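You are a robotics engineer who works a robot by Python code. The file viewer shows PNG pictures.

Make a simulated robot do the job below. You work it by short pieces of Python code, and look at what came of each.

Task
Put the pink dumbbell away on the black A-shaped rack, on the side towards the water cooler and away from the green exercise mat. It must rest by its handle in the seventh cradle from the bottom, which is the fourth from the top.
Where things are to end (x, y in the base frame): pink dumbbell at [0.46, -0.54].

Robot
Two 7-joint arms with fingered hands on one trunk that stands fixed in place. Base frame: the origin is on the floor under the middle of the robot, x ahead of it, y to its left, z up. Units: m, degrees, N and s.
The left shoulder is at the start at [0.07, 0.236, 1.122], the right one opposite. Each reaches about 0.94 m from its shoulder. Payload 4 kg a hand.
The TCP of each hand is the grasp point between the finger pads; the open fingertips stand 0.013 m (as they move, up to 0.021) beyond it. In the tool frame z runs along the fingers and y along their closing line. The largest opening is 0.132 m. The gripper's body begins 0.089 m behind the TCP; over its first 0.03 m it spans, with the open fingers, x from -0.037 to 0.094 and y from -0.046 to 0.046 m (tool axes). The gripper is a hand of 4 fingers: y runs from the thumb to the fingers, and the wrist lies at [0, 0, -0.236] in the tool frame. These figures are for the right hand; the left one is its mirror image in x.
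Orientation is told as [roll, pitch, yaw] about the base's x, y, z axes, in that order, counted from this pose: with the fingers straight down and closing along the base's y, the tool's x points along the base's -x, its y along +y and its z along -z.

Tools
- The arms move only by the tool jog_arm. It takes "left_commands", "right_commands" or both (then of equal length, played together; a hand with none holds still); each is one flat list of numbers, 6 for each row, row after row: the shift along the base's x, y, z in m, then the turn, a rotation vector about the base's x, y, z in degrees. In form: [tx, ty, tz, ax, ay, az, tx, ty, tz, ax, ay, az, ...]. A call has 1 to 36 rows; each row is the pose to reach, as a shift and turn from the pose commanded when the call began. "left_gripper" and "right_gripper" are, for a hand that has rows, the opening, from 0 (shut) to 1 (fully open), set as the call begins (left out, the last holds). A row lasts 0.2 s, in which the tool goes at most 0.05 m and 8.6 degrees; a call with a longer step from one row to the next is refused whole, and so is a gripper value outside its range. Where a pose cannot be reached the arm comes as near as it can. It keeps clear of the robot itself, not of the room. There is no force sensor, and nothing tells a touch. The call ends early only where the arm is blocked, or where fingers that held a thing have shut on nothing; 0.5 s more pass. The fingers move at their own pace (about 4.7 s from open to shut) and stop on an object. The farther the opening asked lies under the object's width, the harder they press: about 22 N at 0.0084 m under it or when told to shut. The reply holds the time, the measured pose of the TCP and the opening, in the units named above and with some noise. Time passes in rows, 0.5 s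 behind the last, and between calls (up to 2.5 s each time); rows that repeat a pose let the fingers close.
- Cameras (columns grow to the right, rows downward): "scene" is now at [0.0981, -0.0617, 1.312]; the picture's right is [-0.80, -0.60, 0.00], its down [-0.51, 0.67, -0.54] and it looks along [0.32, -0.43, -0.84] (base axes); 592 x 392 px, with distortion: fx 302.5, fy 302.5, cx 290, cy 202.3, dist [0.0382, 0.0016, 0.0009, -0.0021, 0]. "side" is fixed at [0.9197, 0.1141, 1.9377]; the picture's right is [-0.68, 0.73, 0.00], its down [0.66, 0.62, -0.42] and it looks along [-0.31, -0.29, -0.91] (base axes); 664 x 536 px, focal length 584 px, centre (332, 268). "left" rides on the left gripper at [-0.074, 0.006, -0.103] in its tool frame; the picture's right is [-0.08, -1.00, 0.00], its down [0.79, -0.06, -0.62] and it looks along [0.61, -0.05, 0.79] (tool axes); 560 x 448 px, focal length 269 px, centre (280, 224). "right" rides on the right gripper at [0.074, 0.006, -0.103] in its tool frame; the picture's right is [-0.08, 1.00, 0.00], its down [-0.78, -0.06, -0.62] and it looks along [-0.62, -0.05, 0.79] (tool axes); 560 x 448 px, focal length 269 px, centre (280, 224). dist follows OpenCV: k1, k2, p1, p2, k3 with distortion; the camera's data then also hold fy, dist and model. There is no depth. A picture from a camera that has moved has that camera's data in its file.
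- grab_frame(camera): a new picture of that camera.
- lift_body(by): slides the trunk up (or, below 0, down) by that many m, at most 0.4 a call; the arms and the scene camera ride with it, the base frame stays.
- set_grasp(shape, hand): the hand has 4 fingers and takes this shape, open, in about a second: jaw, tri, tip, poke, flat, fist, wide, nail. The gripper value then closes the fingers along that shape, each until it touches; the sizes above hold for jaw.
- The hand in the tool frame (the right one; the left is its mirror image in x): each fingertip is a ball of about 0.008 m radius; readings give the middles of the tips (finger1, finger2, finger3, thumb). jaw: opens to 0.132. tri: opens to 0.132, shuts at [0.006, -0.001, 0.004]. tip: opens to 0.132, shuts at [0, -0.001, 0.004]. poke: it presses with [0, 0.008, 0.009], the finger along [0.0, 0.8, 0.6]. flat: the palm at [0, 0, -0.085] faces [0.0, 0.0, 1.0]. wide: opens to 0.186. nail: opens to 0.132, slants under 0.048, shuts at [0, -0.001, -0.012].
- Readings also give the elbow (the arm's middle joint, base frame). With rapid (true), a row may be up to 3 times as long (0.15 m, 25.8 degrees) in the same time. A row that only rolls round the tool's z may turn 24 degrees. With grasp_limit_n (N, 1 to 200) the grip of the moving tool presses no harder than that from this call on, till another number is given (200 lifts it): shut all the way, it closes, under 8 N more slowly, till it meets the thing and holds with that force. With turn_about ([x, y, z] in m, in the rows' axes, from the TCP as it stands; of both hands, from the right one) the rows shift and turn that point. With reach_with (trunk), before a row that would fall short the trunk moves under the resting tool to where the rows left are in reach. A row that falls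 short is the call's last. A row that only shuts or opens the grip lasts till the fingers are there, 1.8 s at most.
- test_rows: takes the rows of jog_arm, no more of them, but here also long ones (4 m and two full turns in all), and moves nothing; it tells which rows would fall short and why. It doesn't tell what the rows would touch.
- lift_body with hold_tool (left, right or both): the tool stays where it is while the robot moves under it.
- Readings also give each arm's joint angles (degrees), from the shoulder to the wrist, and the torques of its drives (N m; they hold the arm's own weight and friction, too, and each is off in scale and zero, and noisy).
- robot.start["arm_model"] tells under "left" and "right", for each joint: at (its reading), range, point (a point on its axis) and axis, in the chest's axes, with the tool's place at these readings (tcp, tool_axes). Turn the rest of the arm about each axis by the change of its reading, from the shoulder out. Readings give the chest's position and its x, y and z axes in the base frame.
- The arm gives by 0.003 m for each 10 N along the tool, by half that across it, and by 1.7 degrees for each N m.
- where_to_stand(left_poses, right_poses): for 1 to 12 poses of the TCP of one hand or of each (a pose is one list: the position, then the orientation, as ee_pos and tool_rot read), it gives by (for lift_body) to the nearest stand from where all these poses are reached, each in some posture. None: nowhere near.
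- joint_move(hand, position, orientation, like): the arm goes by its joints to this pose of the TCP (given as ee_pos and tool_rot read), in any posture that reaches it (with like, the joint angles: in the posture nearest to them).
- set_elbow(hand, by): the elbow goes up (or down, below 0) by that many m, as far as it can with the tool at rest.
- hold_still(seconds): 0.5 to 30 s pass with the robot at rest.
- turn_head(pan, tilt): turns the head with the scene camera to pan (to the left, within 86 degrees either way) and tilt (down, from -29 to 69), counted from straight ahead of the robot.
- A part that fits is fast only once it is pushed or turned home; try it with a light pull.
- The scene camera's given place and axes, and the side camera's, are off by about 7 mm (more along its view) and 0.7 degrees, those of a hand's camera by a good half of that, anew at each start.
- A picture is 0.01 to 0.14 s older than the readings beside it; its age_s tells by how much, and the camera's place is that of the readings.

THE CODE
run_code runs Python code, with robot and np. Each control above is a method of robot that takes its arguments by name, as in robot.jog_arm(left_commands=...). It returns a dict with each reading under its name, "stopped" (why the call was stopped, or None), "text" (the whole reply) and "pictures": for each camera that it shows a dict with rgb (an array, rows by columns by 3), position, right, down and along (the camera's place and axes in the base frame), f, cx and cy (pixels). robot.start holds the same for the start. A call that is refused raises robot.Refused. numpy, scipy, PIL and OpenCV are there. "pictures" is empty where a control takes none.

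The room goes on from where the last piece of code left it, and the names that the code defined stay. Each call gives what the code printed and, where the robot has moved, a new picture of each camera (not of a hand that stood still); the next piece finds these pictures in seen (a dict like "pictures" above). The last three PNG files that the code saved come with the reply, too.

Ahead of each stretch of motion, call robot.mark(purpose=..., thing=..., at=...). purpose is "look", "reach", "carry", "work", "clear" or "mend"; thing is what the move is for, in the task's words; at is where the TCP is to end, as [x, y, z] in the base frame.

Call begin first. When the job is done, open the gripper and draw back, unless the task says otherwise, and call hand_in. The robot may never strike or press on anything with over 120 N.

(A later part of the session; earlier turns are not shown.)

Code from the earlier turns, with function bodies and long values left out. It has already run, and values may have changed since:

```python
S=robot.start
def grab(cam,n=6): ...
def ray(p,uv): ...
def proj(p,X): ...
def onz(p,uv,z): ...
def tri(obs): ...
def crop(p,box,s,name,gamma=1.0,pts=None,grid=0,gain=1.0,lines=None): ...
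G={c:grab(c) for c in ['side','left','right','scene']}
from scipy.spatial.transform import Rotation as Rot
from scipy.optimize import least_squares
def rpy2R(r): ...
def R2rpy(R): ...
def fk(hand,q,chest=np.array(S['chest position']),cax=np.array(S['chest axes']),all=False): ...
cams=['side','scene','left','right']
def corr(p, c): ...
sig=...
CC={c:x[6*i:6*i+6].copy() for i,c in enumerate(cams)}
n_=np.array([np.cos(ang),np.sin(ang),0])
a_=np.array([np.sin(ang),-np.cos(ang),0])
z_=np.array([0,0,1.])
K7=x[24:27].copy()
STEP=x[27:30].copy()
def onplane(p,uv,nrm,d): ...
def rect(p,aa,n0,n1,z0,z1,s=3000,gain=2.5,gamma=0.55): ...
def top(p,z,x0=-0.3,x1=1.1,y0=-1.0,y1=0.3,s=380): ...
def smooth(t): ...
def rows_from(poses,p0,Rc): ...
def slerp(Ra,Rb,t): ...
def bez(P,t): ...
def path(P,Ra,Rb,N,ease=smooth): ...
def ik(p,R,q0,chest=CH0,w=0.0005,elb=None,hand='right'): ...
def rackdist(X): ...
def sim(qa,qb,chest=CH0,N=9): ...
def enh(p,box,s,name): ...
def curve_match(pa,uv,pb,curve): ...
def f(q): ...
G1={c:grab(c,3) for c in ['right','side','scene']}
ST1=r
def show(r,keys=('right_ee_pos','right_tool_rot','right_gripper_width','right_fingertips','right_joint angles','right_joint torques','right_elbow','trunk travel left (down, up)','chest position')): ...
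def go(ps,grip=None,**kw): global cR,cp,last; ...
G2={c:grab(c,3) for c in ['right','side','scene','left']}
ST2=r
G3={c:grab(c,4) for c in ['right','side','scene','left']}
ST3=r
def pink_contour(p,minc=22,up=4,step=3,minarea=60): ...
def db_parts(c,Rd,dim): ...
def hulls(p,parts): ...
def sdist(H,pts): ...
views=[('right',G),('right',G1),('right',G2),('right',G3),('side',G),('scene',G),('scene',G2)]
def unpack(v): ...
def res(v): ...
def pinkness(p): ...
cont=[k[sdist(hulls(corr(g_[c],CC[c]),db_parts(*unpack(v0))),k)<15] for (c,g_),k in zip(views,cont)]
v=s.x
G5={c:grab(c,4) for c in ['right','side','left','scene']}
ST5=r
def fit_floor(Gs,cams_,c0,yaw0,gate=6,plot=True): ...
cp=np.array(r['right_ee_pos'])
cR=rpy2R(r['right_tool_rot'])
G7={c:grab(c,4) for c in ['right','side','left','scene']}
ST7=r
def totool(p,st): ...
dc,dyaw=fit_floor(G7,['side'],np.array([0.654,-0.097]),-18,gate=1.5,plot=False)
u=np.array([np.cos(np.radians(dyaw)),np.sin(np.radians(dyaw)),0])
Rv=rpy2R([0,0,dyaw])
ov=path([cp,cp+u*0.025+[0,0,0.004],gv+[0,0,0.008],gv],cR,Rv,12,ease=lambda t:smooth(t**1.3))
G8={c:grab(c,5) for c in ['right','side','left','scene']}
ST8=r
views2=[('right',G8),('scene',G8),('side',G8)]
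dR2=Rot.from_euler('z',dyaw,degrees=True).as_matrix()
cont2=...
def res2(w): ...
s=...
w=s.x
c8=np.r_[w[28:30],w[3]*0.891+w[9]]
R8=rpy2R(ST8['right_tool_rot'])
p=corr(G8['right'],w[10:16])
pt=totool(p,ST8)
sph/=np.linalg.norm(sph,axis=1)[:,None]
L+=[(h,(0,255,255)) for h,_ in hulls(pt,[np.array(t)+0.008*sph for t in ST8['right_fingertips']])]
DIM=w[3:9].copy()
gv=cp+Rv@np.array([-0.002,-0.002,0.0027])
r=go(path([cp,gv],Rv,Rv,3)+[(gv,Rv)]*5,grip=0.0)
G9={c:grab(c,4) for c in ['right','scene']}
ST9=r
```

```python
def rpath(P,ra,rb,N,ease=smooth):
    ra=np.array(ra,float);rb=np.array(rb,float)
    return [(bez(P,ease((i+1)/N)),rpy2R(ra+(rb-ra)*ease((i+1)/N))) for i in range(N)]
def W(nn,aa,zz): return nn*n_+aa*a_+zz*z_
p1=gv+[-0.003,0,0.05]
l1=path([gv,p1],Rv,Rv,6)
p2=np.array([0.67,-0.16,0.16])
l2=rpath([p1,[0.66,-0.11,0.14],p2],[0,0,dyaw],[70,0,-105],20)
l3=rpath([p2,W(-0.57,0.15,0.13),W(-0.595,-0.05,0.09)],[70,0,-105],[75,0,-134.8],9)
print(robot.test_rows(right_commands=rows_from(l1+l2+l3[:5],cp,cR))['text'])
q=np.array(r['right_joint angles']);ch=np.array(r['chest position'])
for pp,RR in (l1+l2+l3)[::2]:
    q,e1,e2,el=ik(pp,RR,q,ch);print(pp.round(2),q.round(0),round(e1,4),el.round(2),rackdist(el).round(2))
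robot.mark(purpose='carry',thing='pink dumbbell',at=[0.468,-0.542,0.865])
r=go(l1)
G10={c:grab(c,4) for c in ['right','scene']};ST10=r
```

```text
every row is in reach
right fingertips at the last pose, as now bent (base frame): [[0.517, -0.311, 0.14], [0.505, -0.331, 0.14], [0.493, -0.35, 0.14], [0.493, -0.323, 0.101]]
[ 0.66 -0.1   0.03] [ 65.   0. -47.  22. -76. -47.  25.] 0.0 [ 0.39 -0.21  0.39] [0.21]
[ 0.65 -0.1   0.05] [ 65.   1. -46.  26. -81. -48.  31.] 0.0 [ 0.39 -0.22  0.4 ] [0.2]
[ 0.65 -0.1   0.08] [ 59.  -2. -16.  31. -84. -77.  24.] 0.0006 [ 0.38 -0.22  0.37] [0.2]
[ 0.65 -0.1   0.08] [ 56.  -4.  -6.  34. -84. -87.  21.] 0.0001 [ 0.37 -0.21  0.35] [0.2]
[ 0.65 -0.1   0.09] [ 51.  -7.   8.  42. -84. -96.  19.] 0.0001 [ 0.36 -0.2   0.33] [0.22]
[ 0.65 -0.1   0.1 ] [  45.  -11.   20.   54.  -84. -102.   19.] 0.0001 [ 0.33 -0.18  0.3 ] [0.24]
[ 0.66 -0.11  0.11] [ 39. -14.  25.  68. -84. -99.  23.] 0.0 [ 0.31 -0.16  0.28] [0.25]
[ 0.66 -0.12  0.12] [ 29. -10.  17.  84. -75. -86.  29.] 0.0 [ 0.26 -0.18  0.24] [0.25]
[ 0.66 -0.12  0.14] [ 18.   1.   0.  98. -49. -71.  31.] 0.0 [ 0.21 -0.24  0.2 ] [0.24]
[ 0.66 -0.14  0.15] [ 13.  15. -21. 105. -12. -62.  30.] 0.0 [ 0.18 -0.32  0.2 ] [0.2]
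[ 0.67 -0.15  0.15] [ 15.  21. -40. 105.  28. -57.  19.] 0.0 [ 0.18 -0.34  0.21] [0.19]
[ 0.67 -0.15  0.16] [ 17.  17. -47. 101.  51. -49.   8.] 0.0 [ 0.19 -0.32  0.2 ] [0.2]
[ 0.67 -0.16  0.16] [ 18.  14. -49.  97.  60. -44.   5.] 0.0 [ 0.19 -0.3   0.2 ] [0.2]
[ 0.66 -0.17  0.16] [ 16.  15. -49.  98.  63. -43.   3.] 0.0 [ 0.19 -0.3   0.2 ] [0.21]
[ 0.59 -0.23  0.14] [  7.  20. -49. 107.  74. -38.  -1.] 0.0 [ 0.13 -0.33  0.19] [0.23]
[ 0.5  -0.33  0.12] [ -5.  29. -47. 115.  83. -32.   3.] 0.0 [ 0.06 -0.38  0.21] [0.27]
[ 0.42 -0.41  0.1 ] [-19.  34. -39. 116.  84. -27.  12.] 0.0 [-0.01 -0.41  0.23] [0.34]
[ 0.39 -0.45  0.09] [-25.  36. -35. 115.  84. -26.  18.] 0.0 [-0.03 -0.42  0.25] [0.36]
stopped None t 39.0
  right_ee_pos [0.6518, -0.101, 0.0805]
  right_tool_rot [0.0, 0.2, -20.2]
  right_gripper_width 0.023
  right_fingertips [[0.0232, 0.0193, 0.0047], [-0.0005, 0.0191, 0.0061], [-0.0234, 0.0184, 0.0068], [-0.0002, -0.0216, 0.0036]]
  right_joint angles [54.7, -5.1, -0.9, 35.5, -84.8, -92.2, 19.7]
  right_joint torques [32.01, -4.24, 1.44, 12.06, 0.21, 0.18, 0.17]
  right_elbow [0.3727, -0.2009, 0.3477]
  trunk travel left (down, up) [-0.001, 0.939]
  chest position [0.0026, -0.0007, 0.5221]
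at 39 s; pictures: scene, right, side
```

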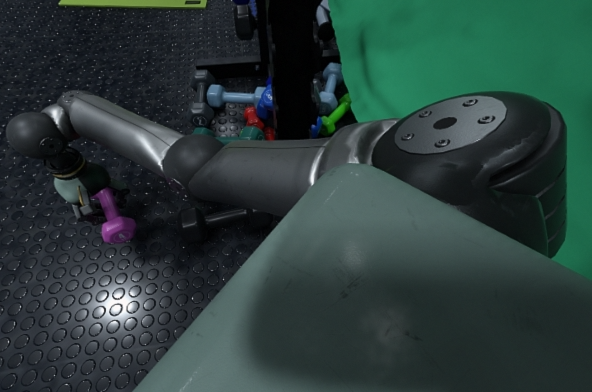

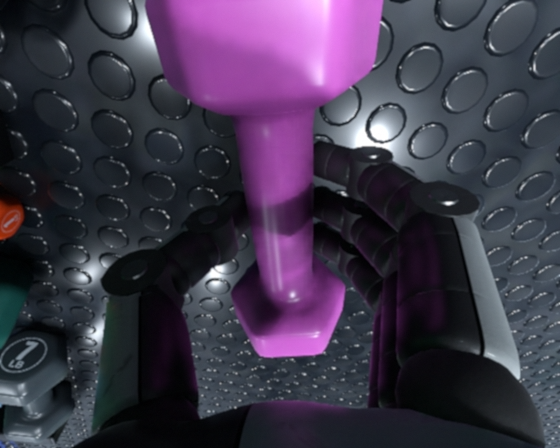

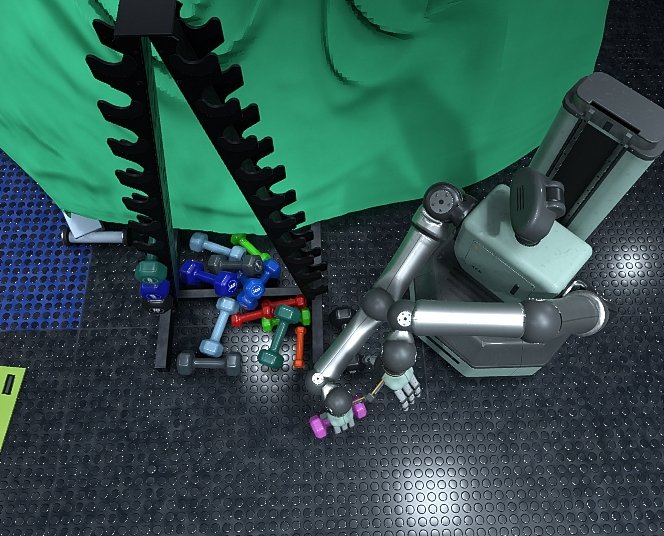

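```python
print(tri([(corr(G2['left'],CC['left']),(302,186)),(corr(G3['left'],CC['left']),(312,234))]))
p2=np.array([0.72,-0.17,0.19])
def turnpath(N=20):
    out=[]
    for i in range(N):
        s_=smooth((i+1)/N)
        out.append((bez([p1,[0.68,-0.12,0.10],p2],s_),rpy2R(bez([[0,0,dyaw],[22,0,-80],[70,0,-105]],s_))))
    return out
l2=turnpath(22)
print(robot.test_rows(right_commands=rows_from(l2,cp,cR))['text'])
print(max(np.degrees(np.linalg.norm(Rot.from_matrix(b[1]@a[1].T).as_rotvec())) for a,b in zip(l2[:-1],l2[1:])))
q=np.array(r['right_joint angles']);ch=np.array(r['chest position'])
for pp,RR in l2[1::2]:
    q,e1,e2,el=ik(pp,RR,q,ch);print(pp.round(2),q.round(0),round(e1,4),el.round(2),fk('right',q,ch,all=True)[2][4].round(2),rackdist(el).round(2))
```

```text
(array([ 0.2748, -0.1088,  0.1791]), [array([ 1.3, -0.3]), array([-1.6,  0.3])])
every row is in reach
right fingertips at the last pose, as now bent (base frame): [[0.737, -0.15, 0.208], [0.731, -0.172, 0.207], [0.726, -0.195, 0.207], [0.716, -0.168, 0.17]]
7.5336127634013295
[ 0.65 -0.1   0.08] [ 54.  -4.  -2.  37. -82. -90.  19.] 0.0 [ 0.37 -0.21  0.34] [ 0.65 -0.18  0.31] [0.21]
[ 0.66 -0.1   0.08] [ 52.  -4.   2.  40. -83. -91.  25.] 0.0 [ 0.36 -0.21  0.33] [ 0.64 -0.2   0.31] [0.21]
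[ 0.66 -0.11  0.09] [ 48.  -5.   7.  48. -84. -91.  33.] 0.0 [ 0.35 -0.21  0.31] [ 0.63 -0.21  0.31] [0.21]
[ 0.67 -0.11  0.1 ] [ 42.  -5.   9.  60. -81. -89.  40.] 0.0 [ 0.32 -0.21  0.29] [ 0.6  -0.23  0.31] [0.21]
[ 0.68 -0.12  0.11] [ 34.  -2.   3.  75. -71. -82.  46.] 0.0 [ 0.29 -0.23  0.25] [ 0.57 -0.24  0.31] [0.2]
[ 0.69 -0.13  0.13] [ 28.   7.  -9.  87. -53. -74.  51.] 0.0 [ 0.26 -0.27  0.23] [ 0.52 -0.23  0.31] [0.18]
[ 0.7  -0.14  0.14] [ 26.  19. -27.  95. -28. -68.  56.] 0.0 [ 0.24 -0.33  0.24] [ 0.49 -0.21  0.31] [0.15]
[ 0.71 -0.15  0.16] [ 33.  29. -49.  98.   0. -66.  57.] 0.0 [ 0.26 -0.38  0.27] [ 0.46 -0.19  0.29] [0.11]
[ 0.71 -0.16  0.17] [ 43.  33. -70.  97.  26. -67.  55.] 0.0 [ 0.29 -0.4   0.3 ] [ 0.45 -0.17  0.26] [0.09]
[ 0.72 -0.17  0.19] [ 50.  32. -84.  94.  44. -68.  52.] 0.0 [ 0.31 -0.39  0.32] [ 0.45 -0.16  0.24] [0.08]
[ 0.72 -0.17  0.19] [ 52.  31. -88.  93.  50. -68.  50.] 0.0 [ 0.32 -0.39  0.33] [ 0.45 -0.16  0.24] [0.08]
at 39 s; pictures: scene, side
```

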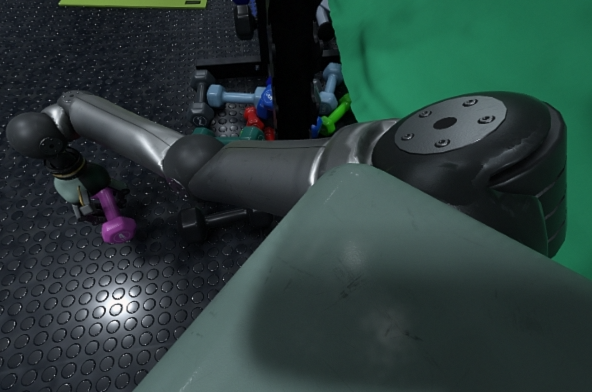

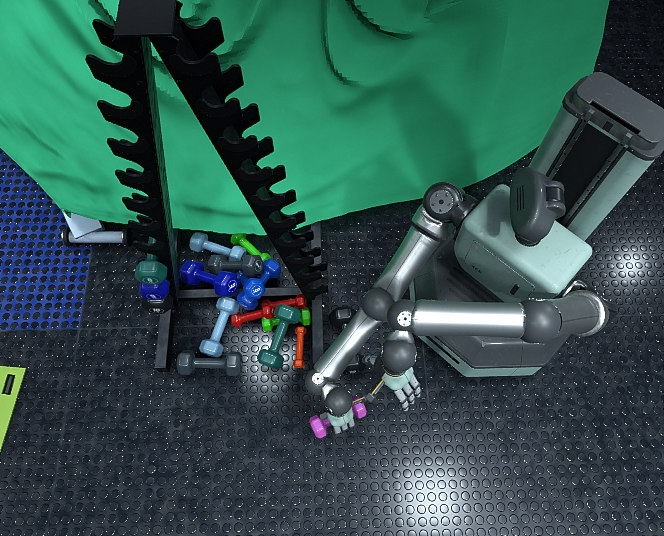

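```python
p2=np.array([0.75,-0.14,0.18])
def turnpath(N=20):
    out=[]
    for i in range(N):
        s_=smooth((i+1)/N)
        out.append((bez([p1,[0.69,-0.11,0.10],p2],s_),rpy2R(bez([[0,0,dyaw],[32,0,-64],[70,0,-100]],s_))))
    return out
l2=turnpath(22)
t=robot.test_rows(right_commands=rows_from(l2,cp,cR))['text'];print(t)
q=np.array(r['right_joint angles']);ch=np.array(r['chest position']);ok=True
for pp,RR in l2[1::2]:
    q,e1,e2,el=ik(pp,RR,q,ch);bd=np.hypot(max(0,(el[0]-el[1])/1.414-0.272),max(0,el[2]-0.19));print(pp.round(2),q.round(0),el.round(2),rackdist(el).round(2),round(bd,2));ok&=bool(rackdist(el)[0]>0.12 and bd>0.08)
if ok and t.startswith('every'):
    r=go(l2)
    G11={c:grab(c,4) for c in ['right','scene','side']};ST11=r
```

```text
every row is in reach
right fingertips at the last pose, as now bent (base frame): [[0.765, -0.119, 0.198], [0.762, -0.141, 0.197], [0.758, -0.164, 0.197], [0.745, -0.138, 0.16]]
[ 0.65 -0.1   0.08] [ 54.  -4.  -2.  37. -82. -90.  19.] [ 0.37 -0.21  0.34] [0.21] 0.2
[ 0.66 -0.1   0.08] [ 52.  -4.   2.  41. -83. -89.  23.] [ 0.36 -0.21  0.33] [0.2] 0.19
[ 0.67 -0.1   0.09] [ 47.  -3.   5.  49. -84. -86.  28.] [ 0.35 -0.22  0.31] [0.2] 0.17
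[ 0.68 -0.11  0.1 ] [ 41.  -3.   7.  61. -79. -82.  32.] [ 0.32 -0.22  0.28] [0.2] 0.14
[ 0.69 -0.11  0.11] [ 33.  -0.   3.  74. -68. -74.  34.] [ 0.29 -0.23  0.25] [0.2] 0.11
[ 0.7  -0.12  0.12] [ 26.   5.  -6.  85. -48. -66.  35.] [ 0.25 -0.26  0.23] [0.19] 0.1
[ 0.72 -0.12  0.14] [ 23.  13. -20.  92. -22. -59.  35.] [ 0.23 -0.3   0.22] [0.18] 0.11
[ 0.73 -0.13  0.15] [ 24.  18. -34.  94.   5. -55.  32.] [ 0.23 -0.32  0.22] [0.17] 0.12
[ 0.74 -0.13  0.17] [ 27.  18. -44.  91.  27. -52.  26.] [ 0.24 -0.32  0.23] [0.16] 0.13
[ 0.75 -0.14  0.18] [ 29.  16. -49.  87.  39. -49.  22.] [ 0.25 -0.31  0.23] [0.16] 0.13
[ 0.75 -0.14  0.18] [ 30.  16. -51.  86.  43. -48.  21.] [ 0.26 -0.3   0.24] [0.16] 0.13
stopped None t 44.6
  right_ee_pos [0.7497, -0.1381, 0.1797]
  right_tool_rot [69.8, 0.0, -99.9]
  right_gripper_width 0.0244
  right_fingertips [[0.0234, 0.0151, 0.004], [0.0, 0.015, 0.0045], [-0.0229, 0.0146, 0.0042], [-0.0004, -0.0255, 0.0045]]
  right_joint angles [31.8, 17.4, -54.9, 86.5, 44.5, -49.8, 23.7]
  right_joint torques [27.94, -2.79, 10.35, 13.3, 2.37, 4.61, 0.18]
  right_elbow [0.2612, -0.3147, 0.2427]
  trunk travel left (down, up) [-0.001, 0.939]
  chest position [0.0025, -0.0009, 0.5219]
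at 45 s; pictures: scene, right, side
```

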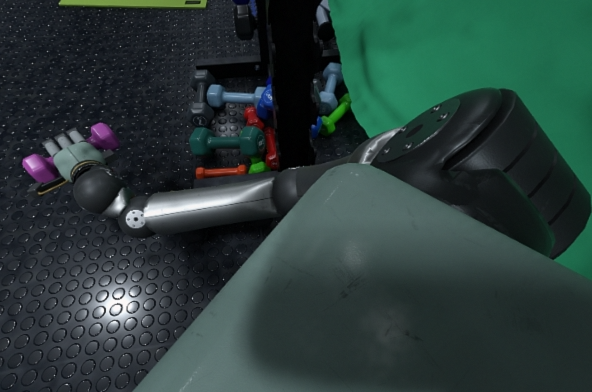

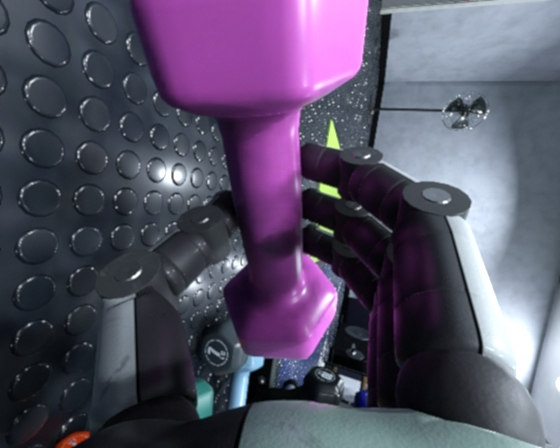

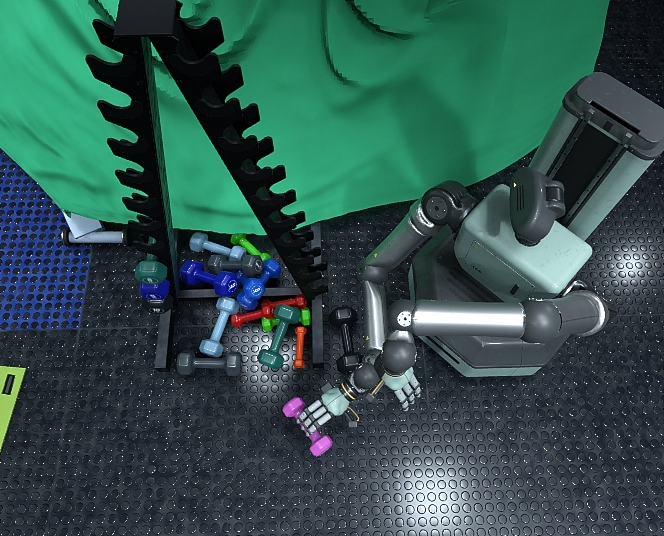

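```python
r=robot.lift_body(by=0.4);show(r);cp=cp+[0,0,0.4]
G12={c:grab(c,4) for c in ['right','scene','side','left']};ST12=r
def fit_hand(Gs,st,w0,name=None,cc=None):
    pt=totool(corr(Gs['right'],CC['right'] if cc is None else cc),st);k=pink_contour(pt,step=2)
    mk=lambda w:db_parts(w[:3],Rot.from_euler('xyz',w[3:6],degrees=True).as_matrix(),DIM);w=np.array(w0,float)
    for gt in (12,4):
        kk=k[np.abs(sdist(hulls(pt,mk(w)),k))<gt]
        s=least_squares(lambda w:sdist(hulls(pt,mk(w)),kk),w,loss='cauchy',f_scale=gt/4,x_scale=[.005]*3+[3]*3);w=s.x
    if name:crop(pt,(60,0,480,400),2.5,name,0.6,pts=kk,lines=[(h,(0,255,0)) for h,_ in hulls(pt,mk(w))])
    print('in hand',w,np.median(np.abs(s.fun)).round(2));return w
CC['right']=w[10:16].copy();CC['right'][0]-=0.001;CC['side']=w[16:22].copy();CC['scene']=w[22:28].copy()
fit_hand(G10,ST10,[0,-.001,-.002,0,0,0]);h11=fit_hand(G11,ST11,[0,-.005,-.002,0,0,0]);h12=fit_hand(G12,ST12,h11,'a.png')
```

```text
stopped None t 50.0
  right_ee_pos [0.7509, -0.1393, 0.5808]
  right_tool_rot [69.8, -0.1, -99.9]
  right_gripper_width 0.0244
  right_fingertips [[0.0234, 0.0151, 0.004], [0.0, 0.015, 0.0045], [-0.0229, 0.0146, 0.0042], [-0.0004, -0.0255, 0.0045]]
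  right_joint angles [31.7, 17.6, -55.0, 87.0, 44.8, -50.0, 23.6]
  right_joint torques [27.25, -1.92, 10.63, 14.22, 2.27, 4.56, 0.13]
  right_elbow [0.2629, -0.3175, 0.6433]
  trunk travel left (down, up) [-0.401, 0.539]
  chest position [0.0042, -0.0012, 0.9202]
in hand [ 0.0026 -0.0002 -0.0018  0.0762  0.2838  0.2882] 0.41
in hand [ 0.0026 -0.0031 -0.0026 -6.8597  0.7994  0.0681] 0.42
in hand [ 0.0028 -0.0051 -0.0037 -7.5298  0.6672 -0.0405] 0.65
at 50 s; pictures: scene, right, left, side, a.png
```

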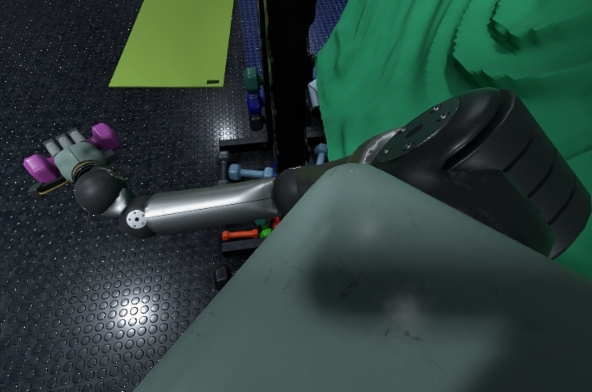

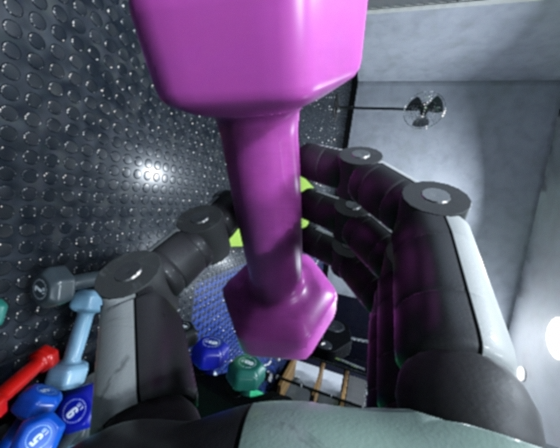

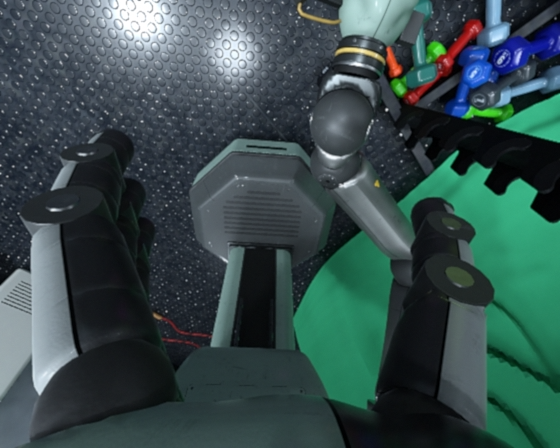

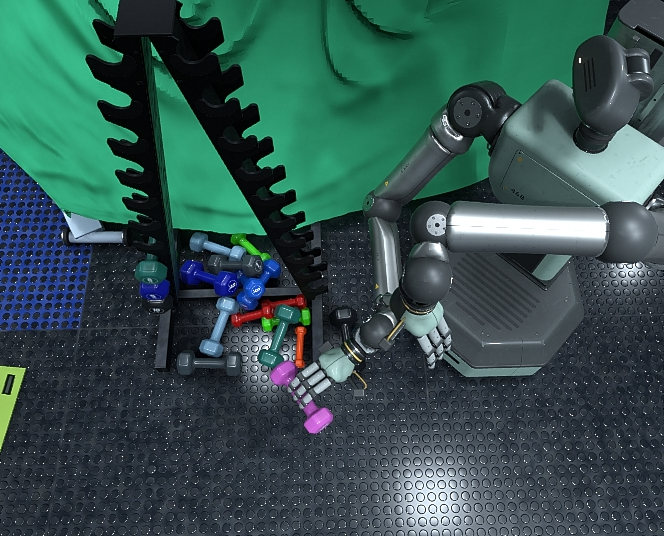

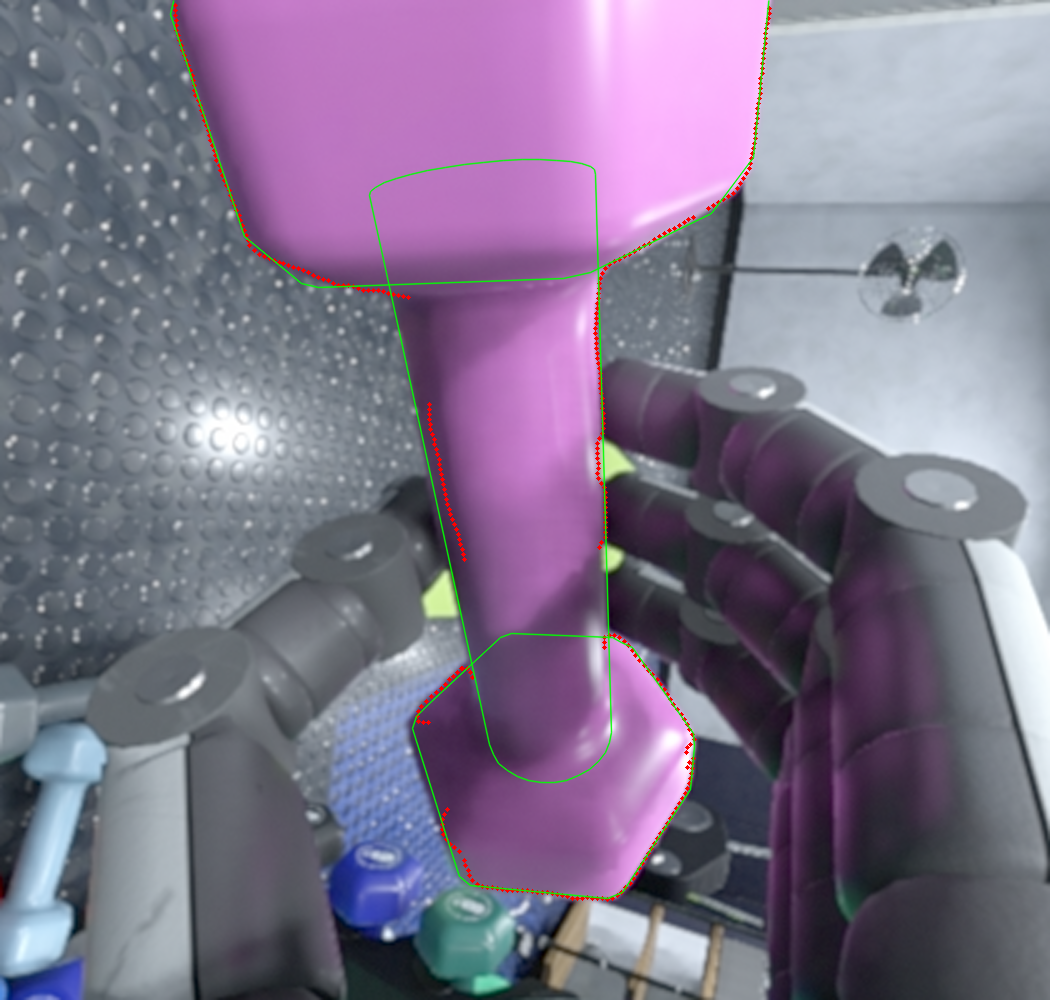

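```python
r=robot.lift_body(by=0.38);show(r);cp=cp+[0,0,0.38]
def grab(cam,n=6):
    ims=[];ps=[]
    for i in range(n):
        r=robot.grab_frame(camera=cam)
        p=r['pictures'][cam]; ims.append(p['rgb'].astype(np.float32));ps.append(p)
    p=dict(p); p['rgb']=np.mean(ims,0)
    for k in('position','right','down','along'):p[k]=np.mean([q[k] for q in ps],0)
    p['sdpos']=np.std([q['position'] for q in ps],0);p['st']={k:v for k,v in r.items() if k not in('pictures','text')}
    return p
G13={c:grab(c,6) for c in ['right','scene','side','left']};ST13=r
print(G13['right']['sdpos'],G13['right']['st'])
TT=[totool(g_['right'],st) for g_,st in [(G,S),(G1,ST1),(G2,ST2),(G3,ST3),(G5,ST5),(G7,ST7),(G8,ST8),(G9,ST9),(G10,ST10),(G11,ST11),(G12,ST12),(G13,ST13)]]
print(np.array([t['position'] for t in TT]))
CT={k:np.median([t[k] for t in TT],0) for k in('position','right','down','along')};print(CT)
p3=W(-0.60,-0.053,0.90)
l3=rpath([cp,W(-0.57,0.16,0.93),p3],[70,0,-100],[72,0,-134.8],20)
print(robot.test_rows(right_commands=rows_from(l3+rpath([p3,W(-0.717,-0.053,0.865)],[72,0,-134.8],[72,0,-134.8],5),cp,cR))['text'])
q=np.array(r['right_joint angles']);ch=np.array(r['chest position'])
for pp,RR in l3[1::2]:
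    q,e1,e2,el=ik(pp,RR,q,ch);print(pp.round(2),q.round(0),el.round(2),rackdist(np.vstack(db_parts(pp,RR,DIM))).min().round(3))
```

```text
stopped None t 55.0
  right_ee_pos [0.7511, -0.1398, 0.9601]
  right_tool_rot [69.8, -0.1, -99.9]
  right_gripper_width 0.0244
  right_fingertips [[0.023, 0.0146, 0.0033], [0.0, 0.015, 0.0045], [-0.0229, 0.0146, 0.0042], [-0.0004, -0.0255, 0.0045]]
  right_joint angles [31.7, 17.6, -55.1, 87.1, 45.0, -50.0, 23.5]
  right_joint torques [27.61, -1.62, 9.95, 14.19, 2.31, 4.48, 0.22]
  right_elbow [0.2617, -0.3147, 1.0234]
  trunk travel left (down, up) [-0.781, 0.159]
  chest position [0.0075, -0.001, 1.3017]
[0. 0. 0.] {'stopped': None, 'taken': ''}
[[ 0.0749  0.0059 -0.1043]
 [ 0.0743  0.0067 -0.1037]
 [ 0.072   0.0059 -0.1038]
 [ 0.0733  0.0056 -0.104 ]
 [ 0.0732  0.0062 -0.1053]
 [ 0.0751  0.0052 -0.102 ]
 [ 0.0728  0.0052 -0.1037]
 [ 0.0738  0.005  -0.1032]
 [ 0.0738  0.005  -0.1035]
 [ 0.0735  0.0071 -0.1036]
 [ 0.074   0.0053 -0.1043]
 [ 0.0734  0.0062 -0.103 ]]
{'position': array([ 0.0736,  0.0058, -0.1037]), 'right': array([-0.0781,  0.997 , -0.    ]), 'down': array([-0.7851, -0.0611, -0.6163]), 'along': array([-0.6145, -0.048 ,  0.7875])}
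every row is in reach
right fingertips at the last pose, as now bent (base frame): [[0.492, -0.53, 0.878], [0.477, -0.547, 0.878], [0.46, -0.563, 0.878], [0.468, -0.538, 0.84]]
[ 0.74 -0.15  0.96] [ 30.  19. -56.  89.  48. -50.  23.] [ 0.26 -0.32  1.02] 0.334
[ 0.7  -0.17  0.95] [ 27.  22. -58.  95.  57. -51.  18.] [ 0.24 -0.34  1.01] 0.295
[ 0.65 -0.21  0.95] [ 22.  25. -59. 102.  69. -50.  10.] [ 0.21 -0.36  1.01] 0.24
[ 0.6  -0.25  0.94] [ 16.  29. -59. 109.  81. -47.   3.] [ 0.18 -0.38  1.  ] 0.179
[ 0.54 -0.29  0.93] [  4.  30. -52. 116.  84. -40.  -1.] [ 0.12 -0.39  0.99] 0.112
[ 0.49 -0.34  0.92] [ -7.  31. -45. 120.  84. -35.  -1.] [ 0.06 -0.39  0.99] 0.056
[ 0.45 -0.39  0.91] [-16.  33. -39. 123.  84. -32.   3.] [ 0.02 -0.41  1.01] 0.045
[ 0.42 -0.42  0.91] [-22.  35. -35. 124.  84. -31.   7.] [-0.01 -0.42  1.02] 0.046
[ 0.4  -0.45  0.9 ] [-26.  37. -32. 123.  84. -31.  11.] [-0.03 -0.43  1.03] 0.046
[ 0.39 -0.46  0.9 ] [-28.  38. -31. 123.  84. -31.  12.] [-0.03 -0.43  1.04] 0.046
at 55 s; pictures: scene, right, left, side
```

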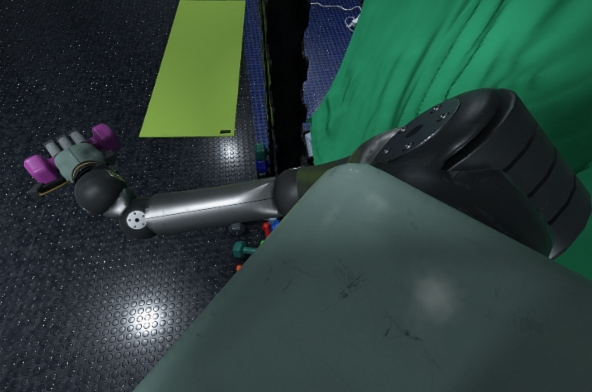

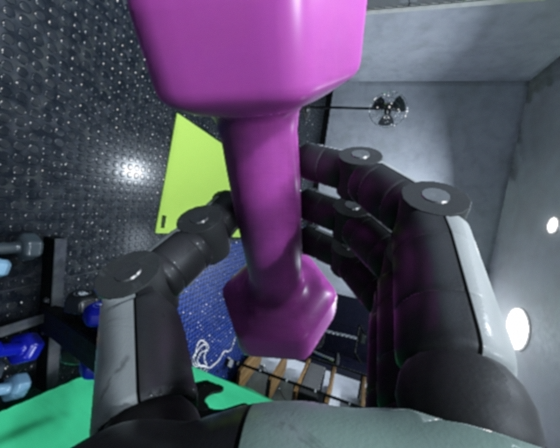

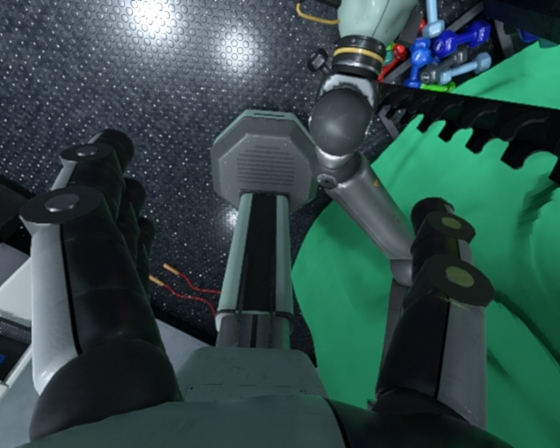

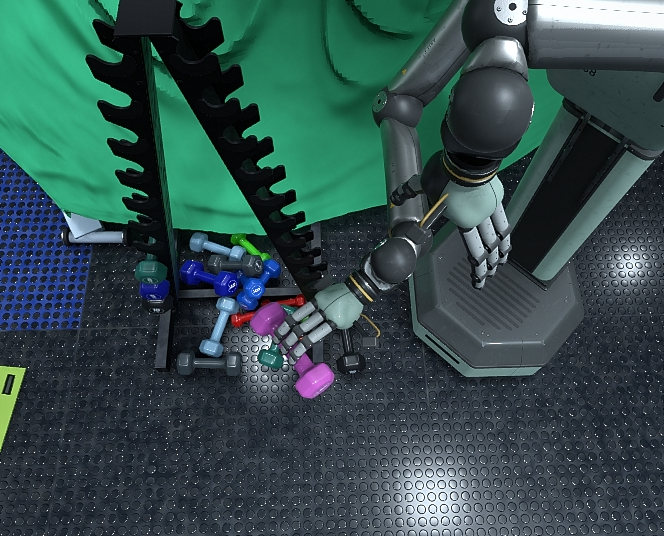

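```python
robot.mark(purpose='carry',thing='pink dumbbell',at=[0.468,-0.542,0.867])
r=go(l3)
G14={c:grab(c,8) for c in ['right','scene','side','left']};ST14=r
crop(G14['right'],(0,0,560,448),2,'a.png',0.5,grid=40,gain=1.5)
crop(G14['scene'],(210,20,370,230),5,'b.png',0.5,grid=20,gain=3)
crop(G14['left'],(420,80,560,230),7,'c.png',0.5,grid=10,gain=2)
```

```text
stopped None t 60.1
  right_ee_pos [0.3889, -0.4596, 0.9014]
  right_tool_rot [71.9, 0.1, -134.7]
  right_gripper_width 0.0245
  right_fingertips [[0.023, 0.0146, 0.0033], [0.0, 0.015, 0.0045], [-0.0229, 0.0146, 0.0042], [0.0004, -0.027, 0.0038]]
  right_joint angles [-33.6, 23.5, -16.6, 125.4, 68.8, -25.4, 7.2]
  right_joint torques [4.9, 8.06, 7.06, 14.46, 1.05, 5.23, 0.12]
  right_elbow [-0.0859, -0.3656, 1.0154]
  trunk travel left (down, up) [-0.781, 0.159]
  chest position [0.005, -0.0028, 1.3005]
at 60 s; pictures: scene, right, side, a.png, b.png, c.png
```

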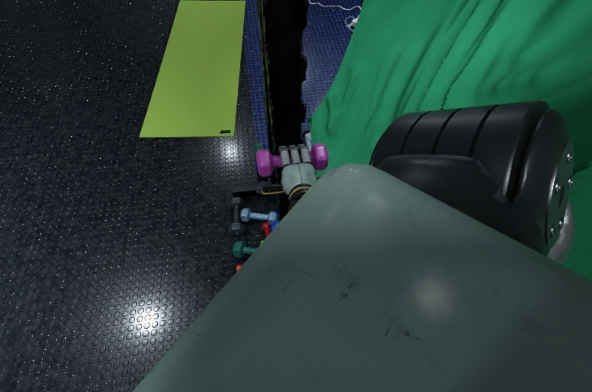

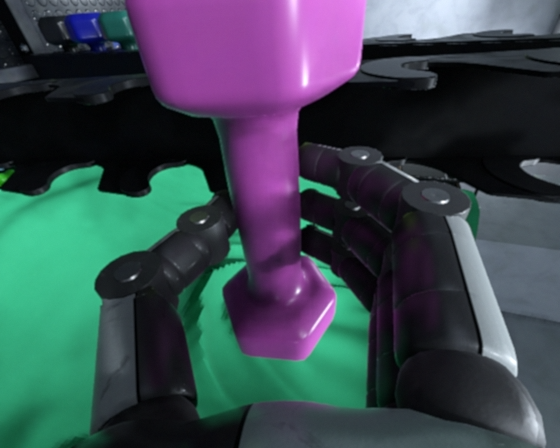

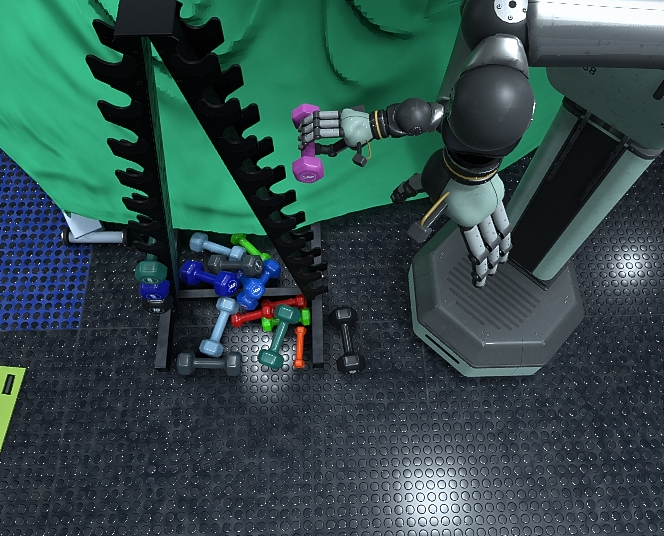

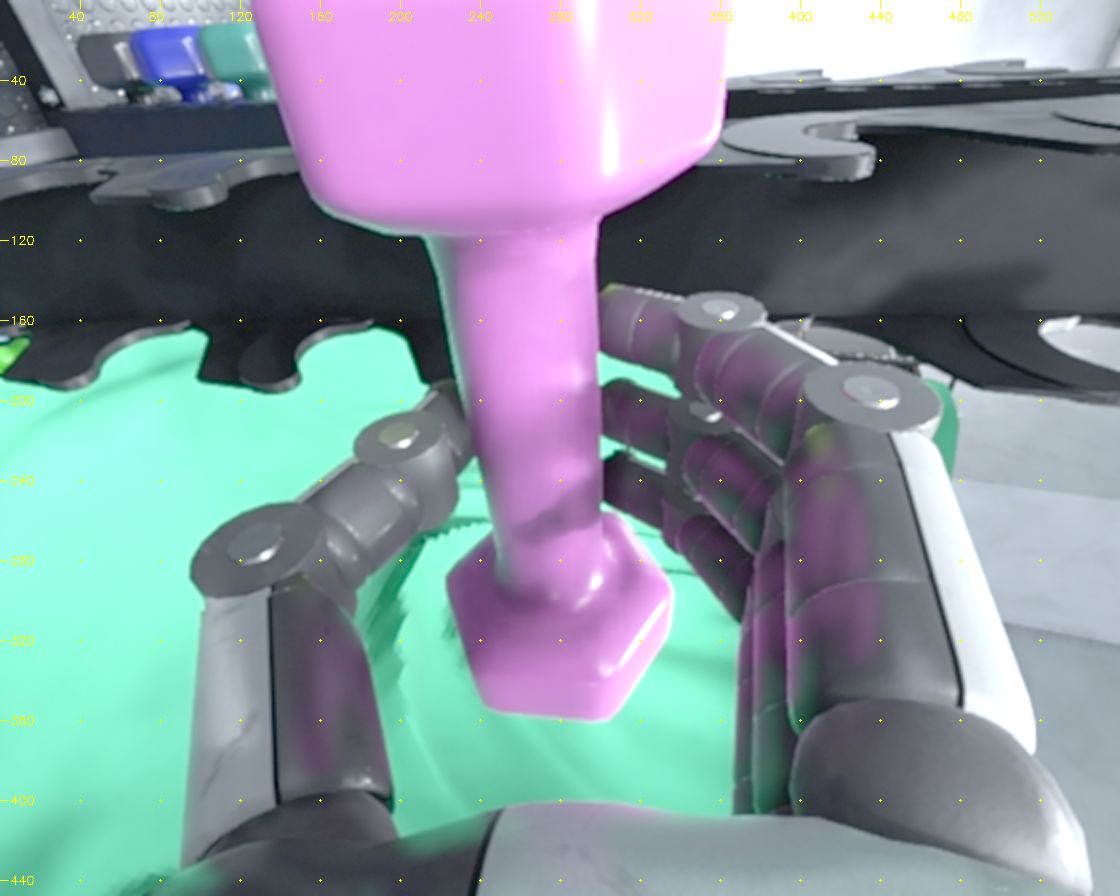

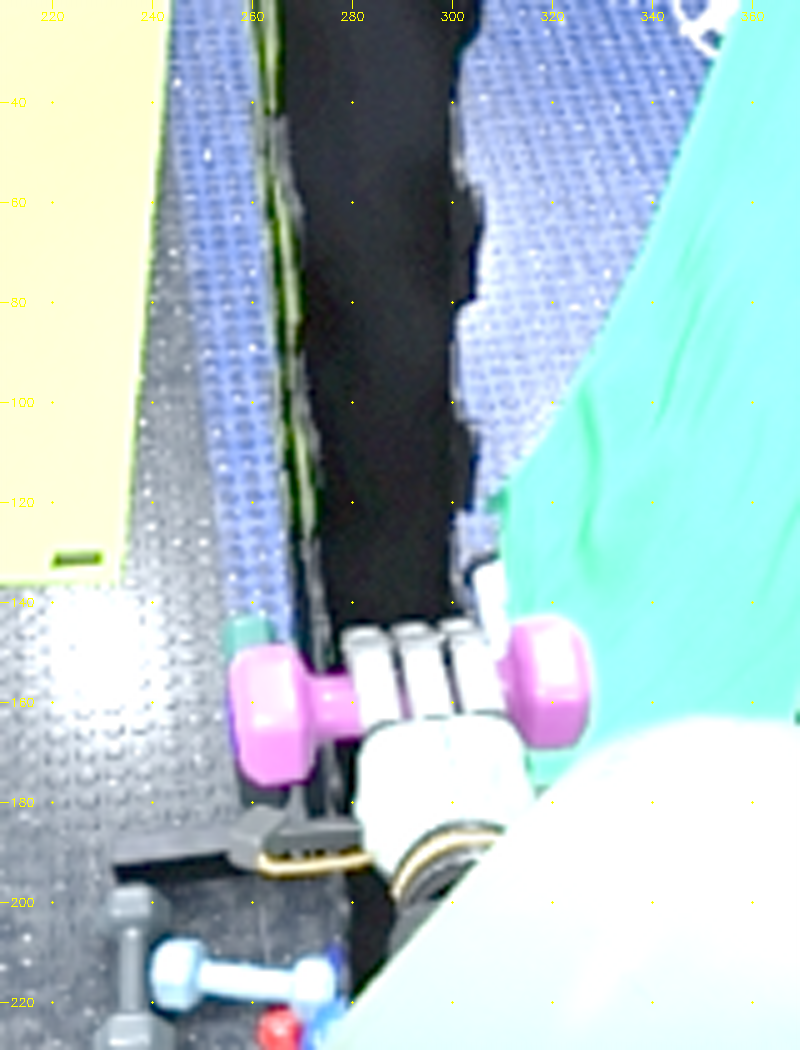

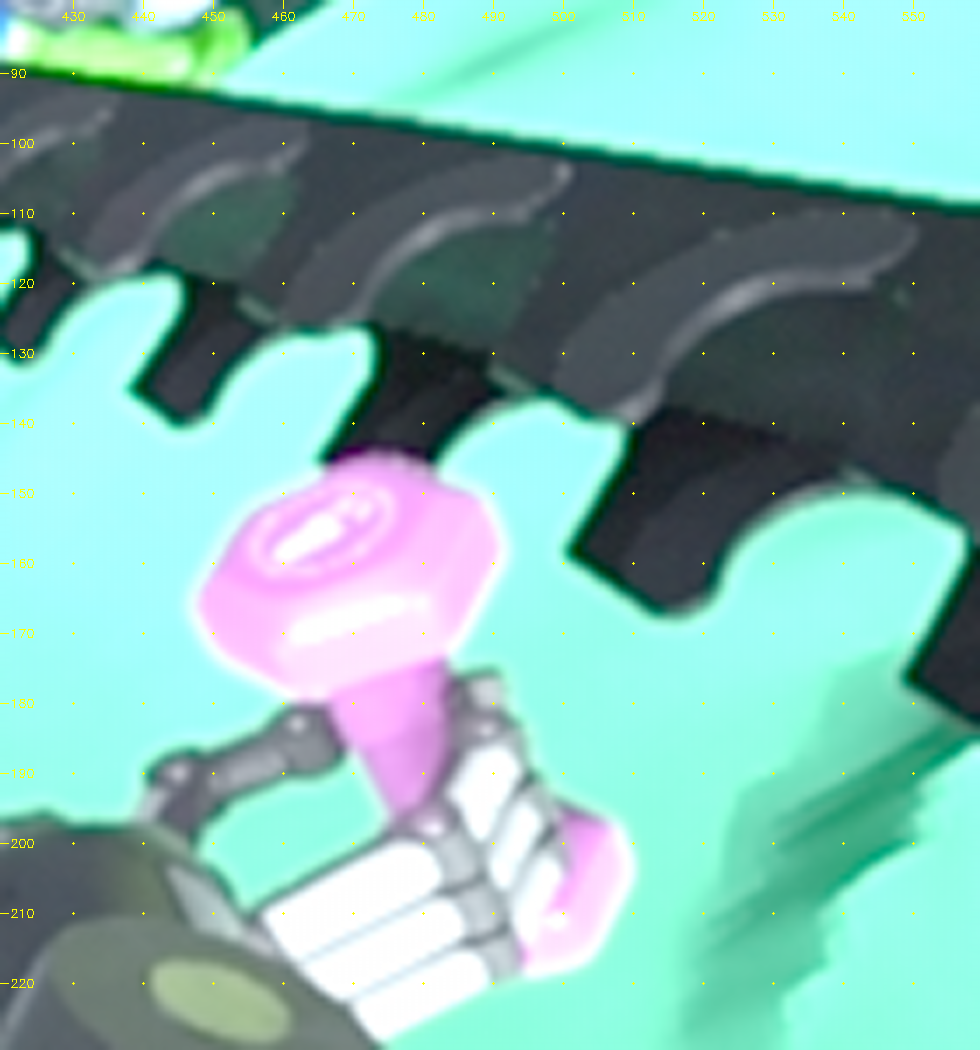

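```python
PROF=np.array([(0,0),(0,0.02),(0,0.043),(-0.002,0.049),(-0.008,0.052),(-0.014,0.049),(-0.02,0.044),(-0.027,0.038),(-0.035,0.0338),(-0.045,0.032),(-0.054,0.035),(-0.061,0.042),(-0.066,0.051),(-0.067,0.062),(-0.064,0.073),(-0.056,0.083)])
def plate(K,aa,step=STEP,nn=n_,av=a_,prof=PROF,ks=range(3,11)):
    return np.vstack([K+(k-7)*step+aa*av+prof[:,:1]*nn+prof[:,1:]*z_ for k in ks])
C14={c:corr(G14[c],CC[c]) for c in cams}
def ov(p,K=K7,sp=0.080):return [(proj(p,plate(K,0)),(255,0,0)),(proj(p,plate(K,sp)),(255,128,0))]
crop(C14['right'],(0,60,240,210),5,'a.png',0.5,grid=20,gain=2,lines=ov(C14['right']))
crop(C14['right'],(340,30,560,220),5,'b.png',0.5,grid=20,gain=2,lines=ov(C14['right']))
crop(C14['left'],(420,80,560,230),7,'c.png',0.5,grid=10,gain=2,lines=ov(C14['left']))
```

```text
at 60 s; pictures: a.png, b.png, c.png
```

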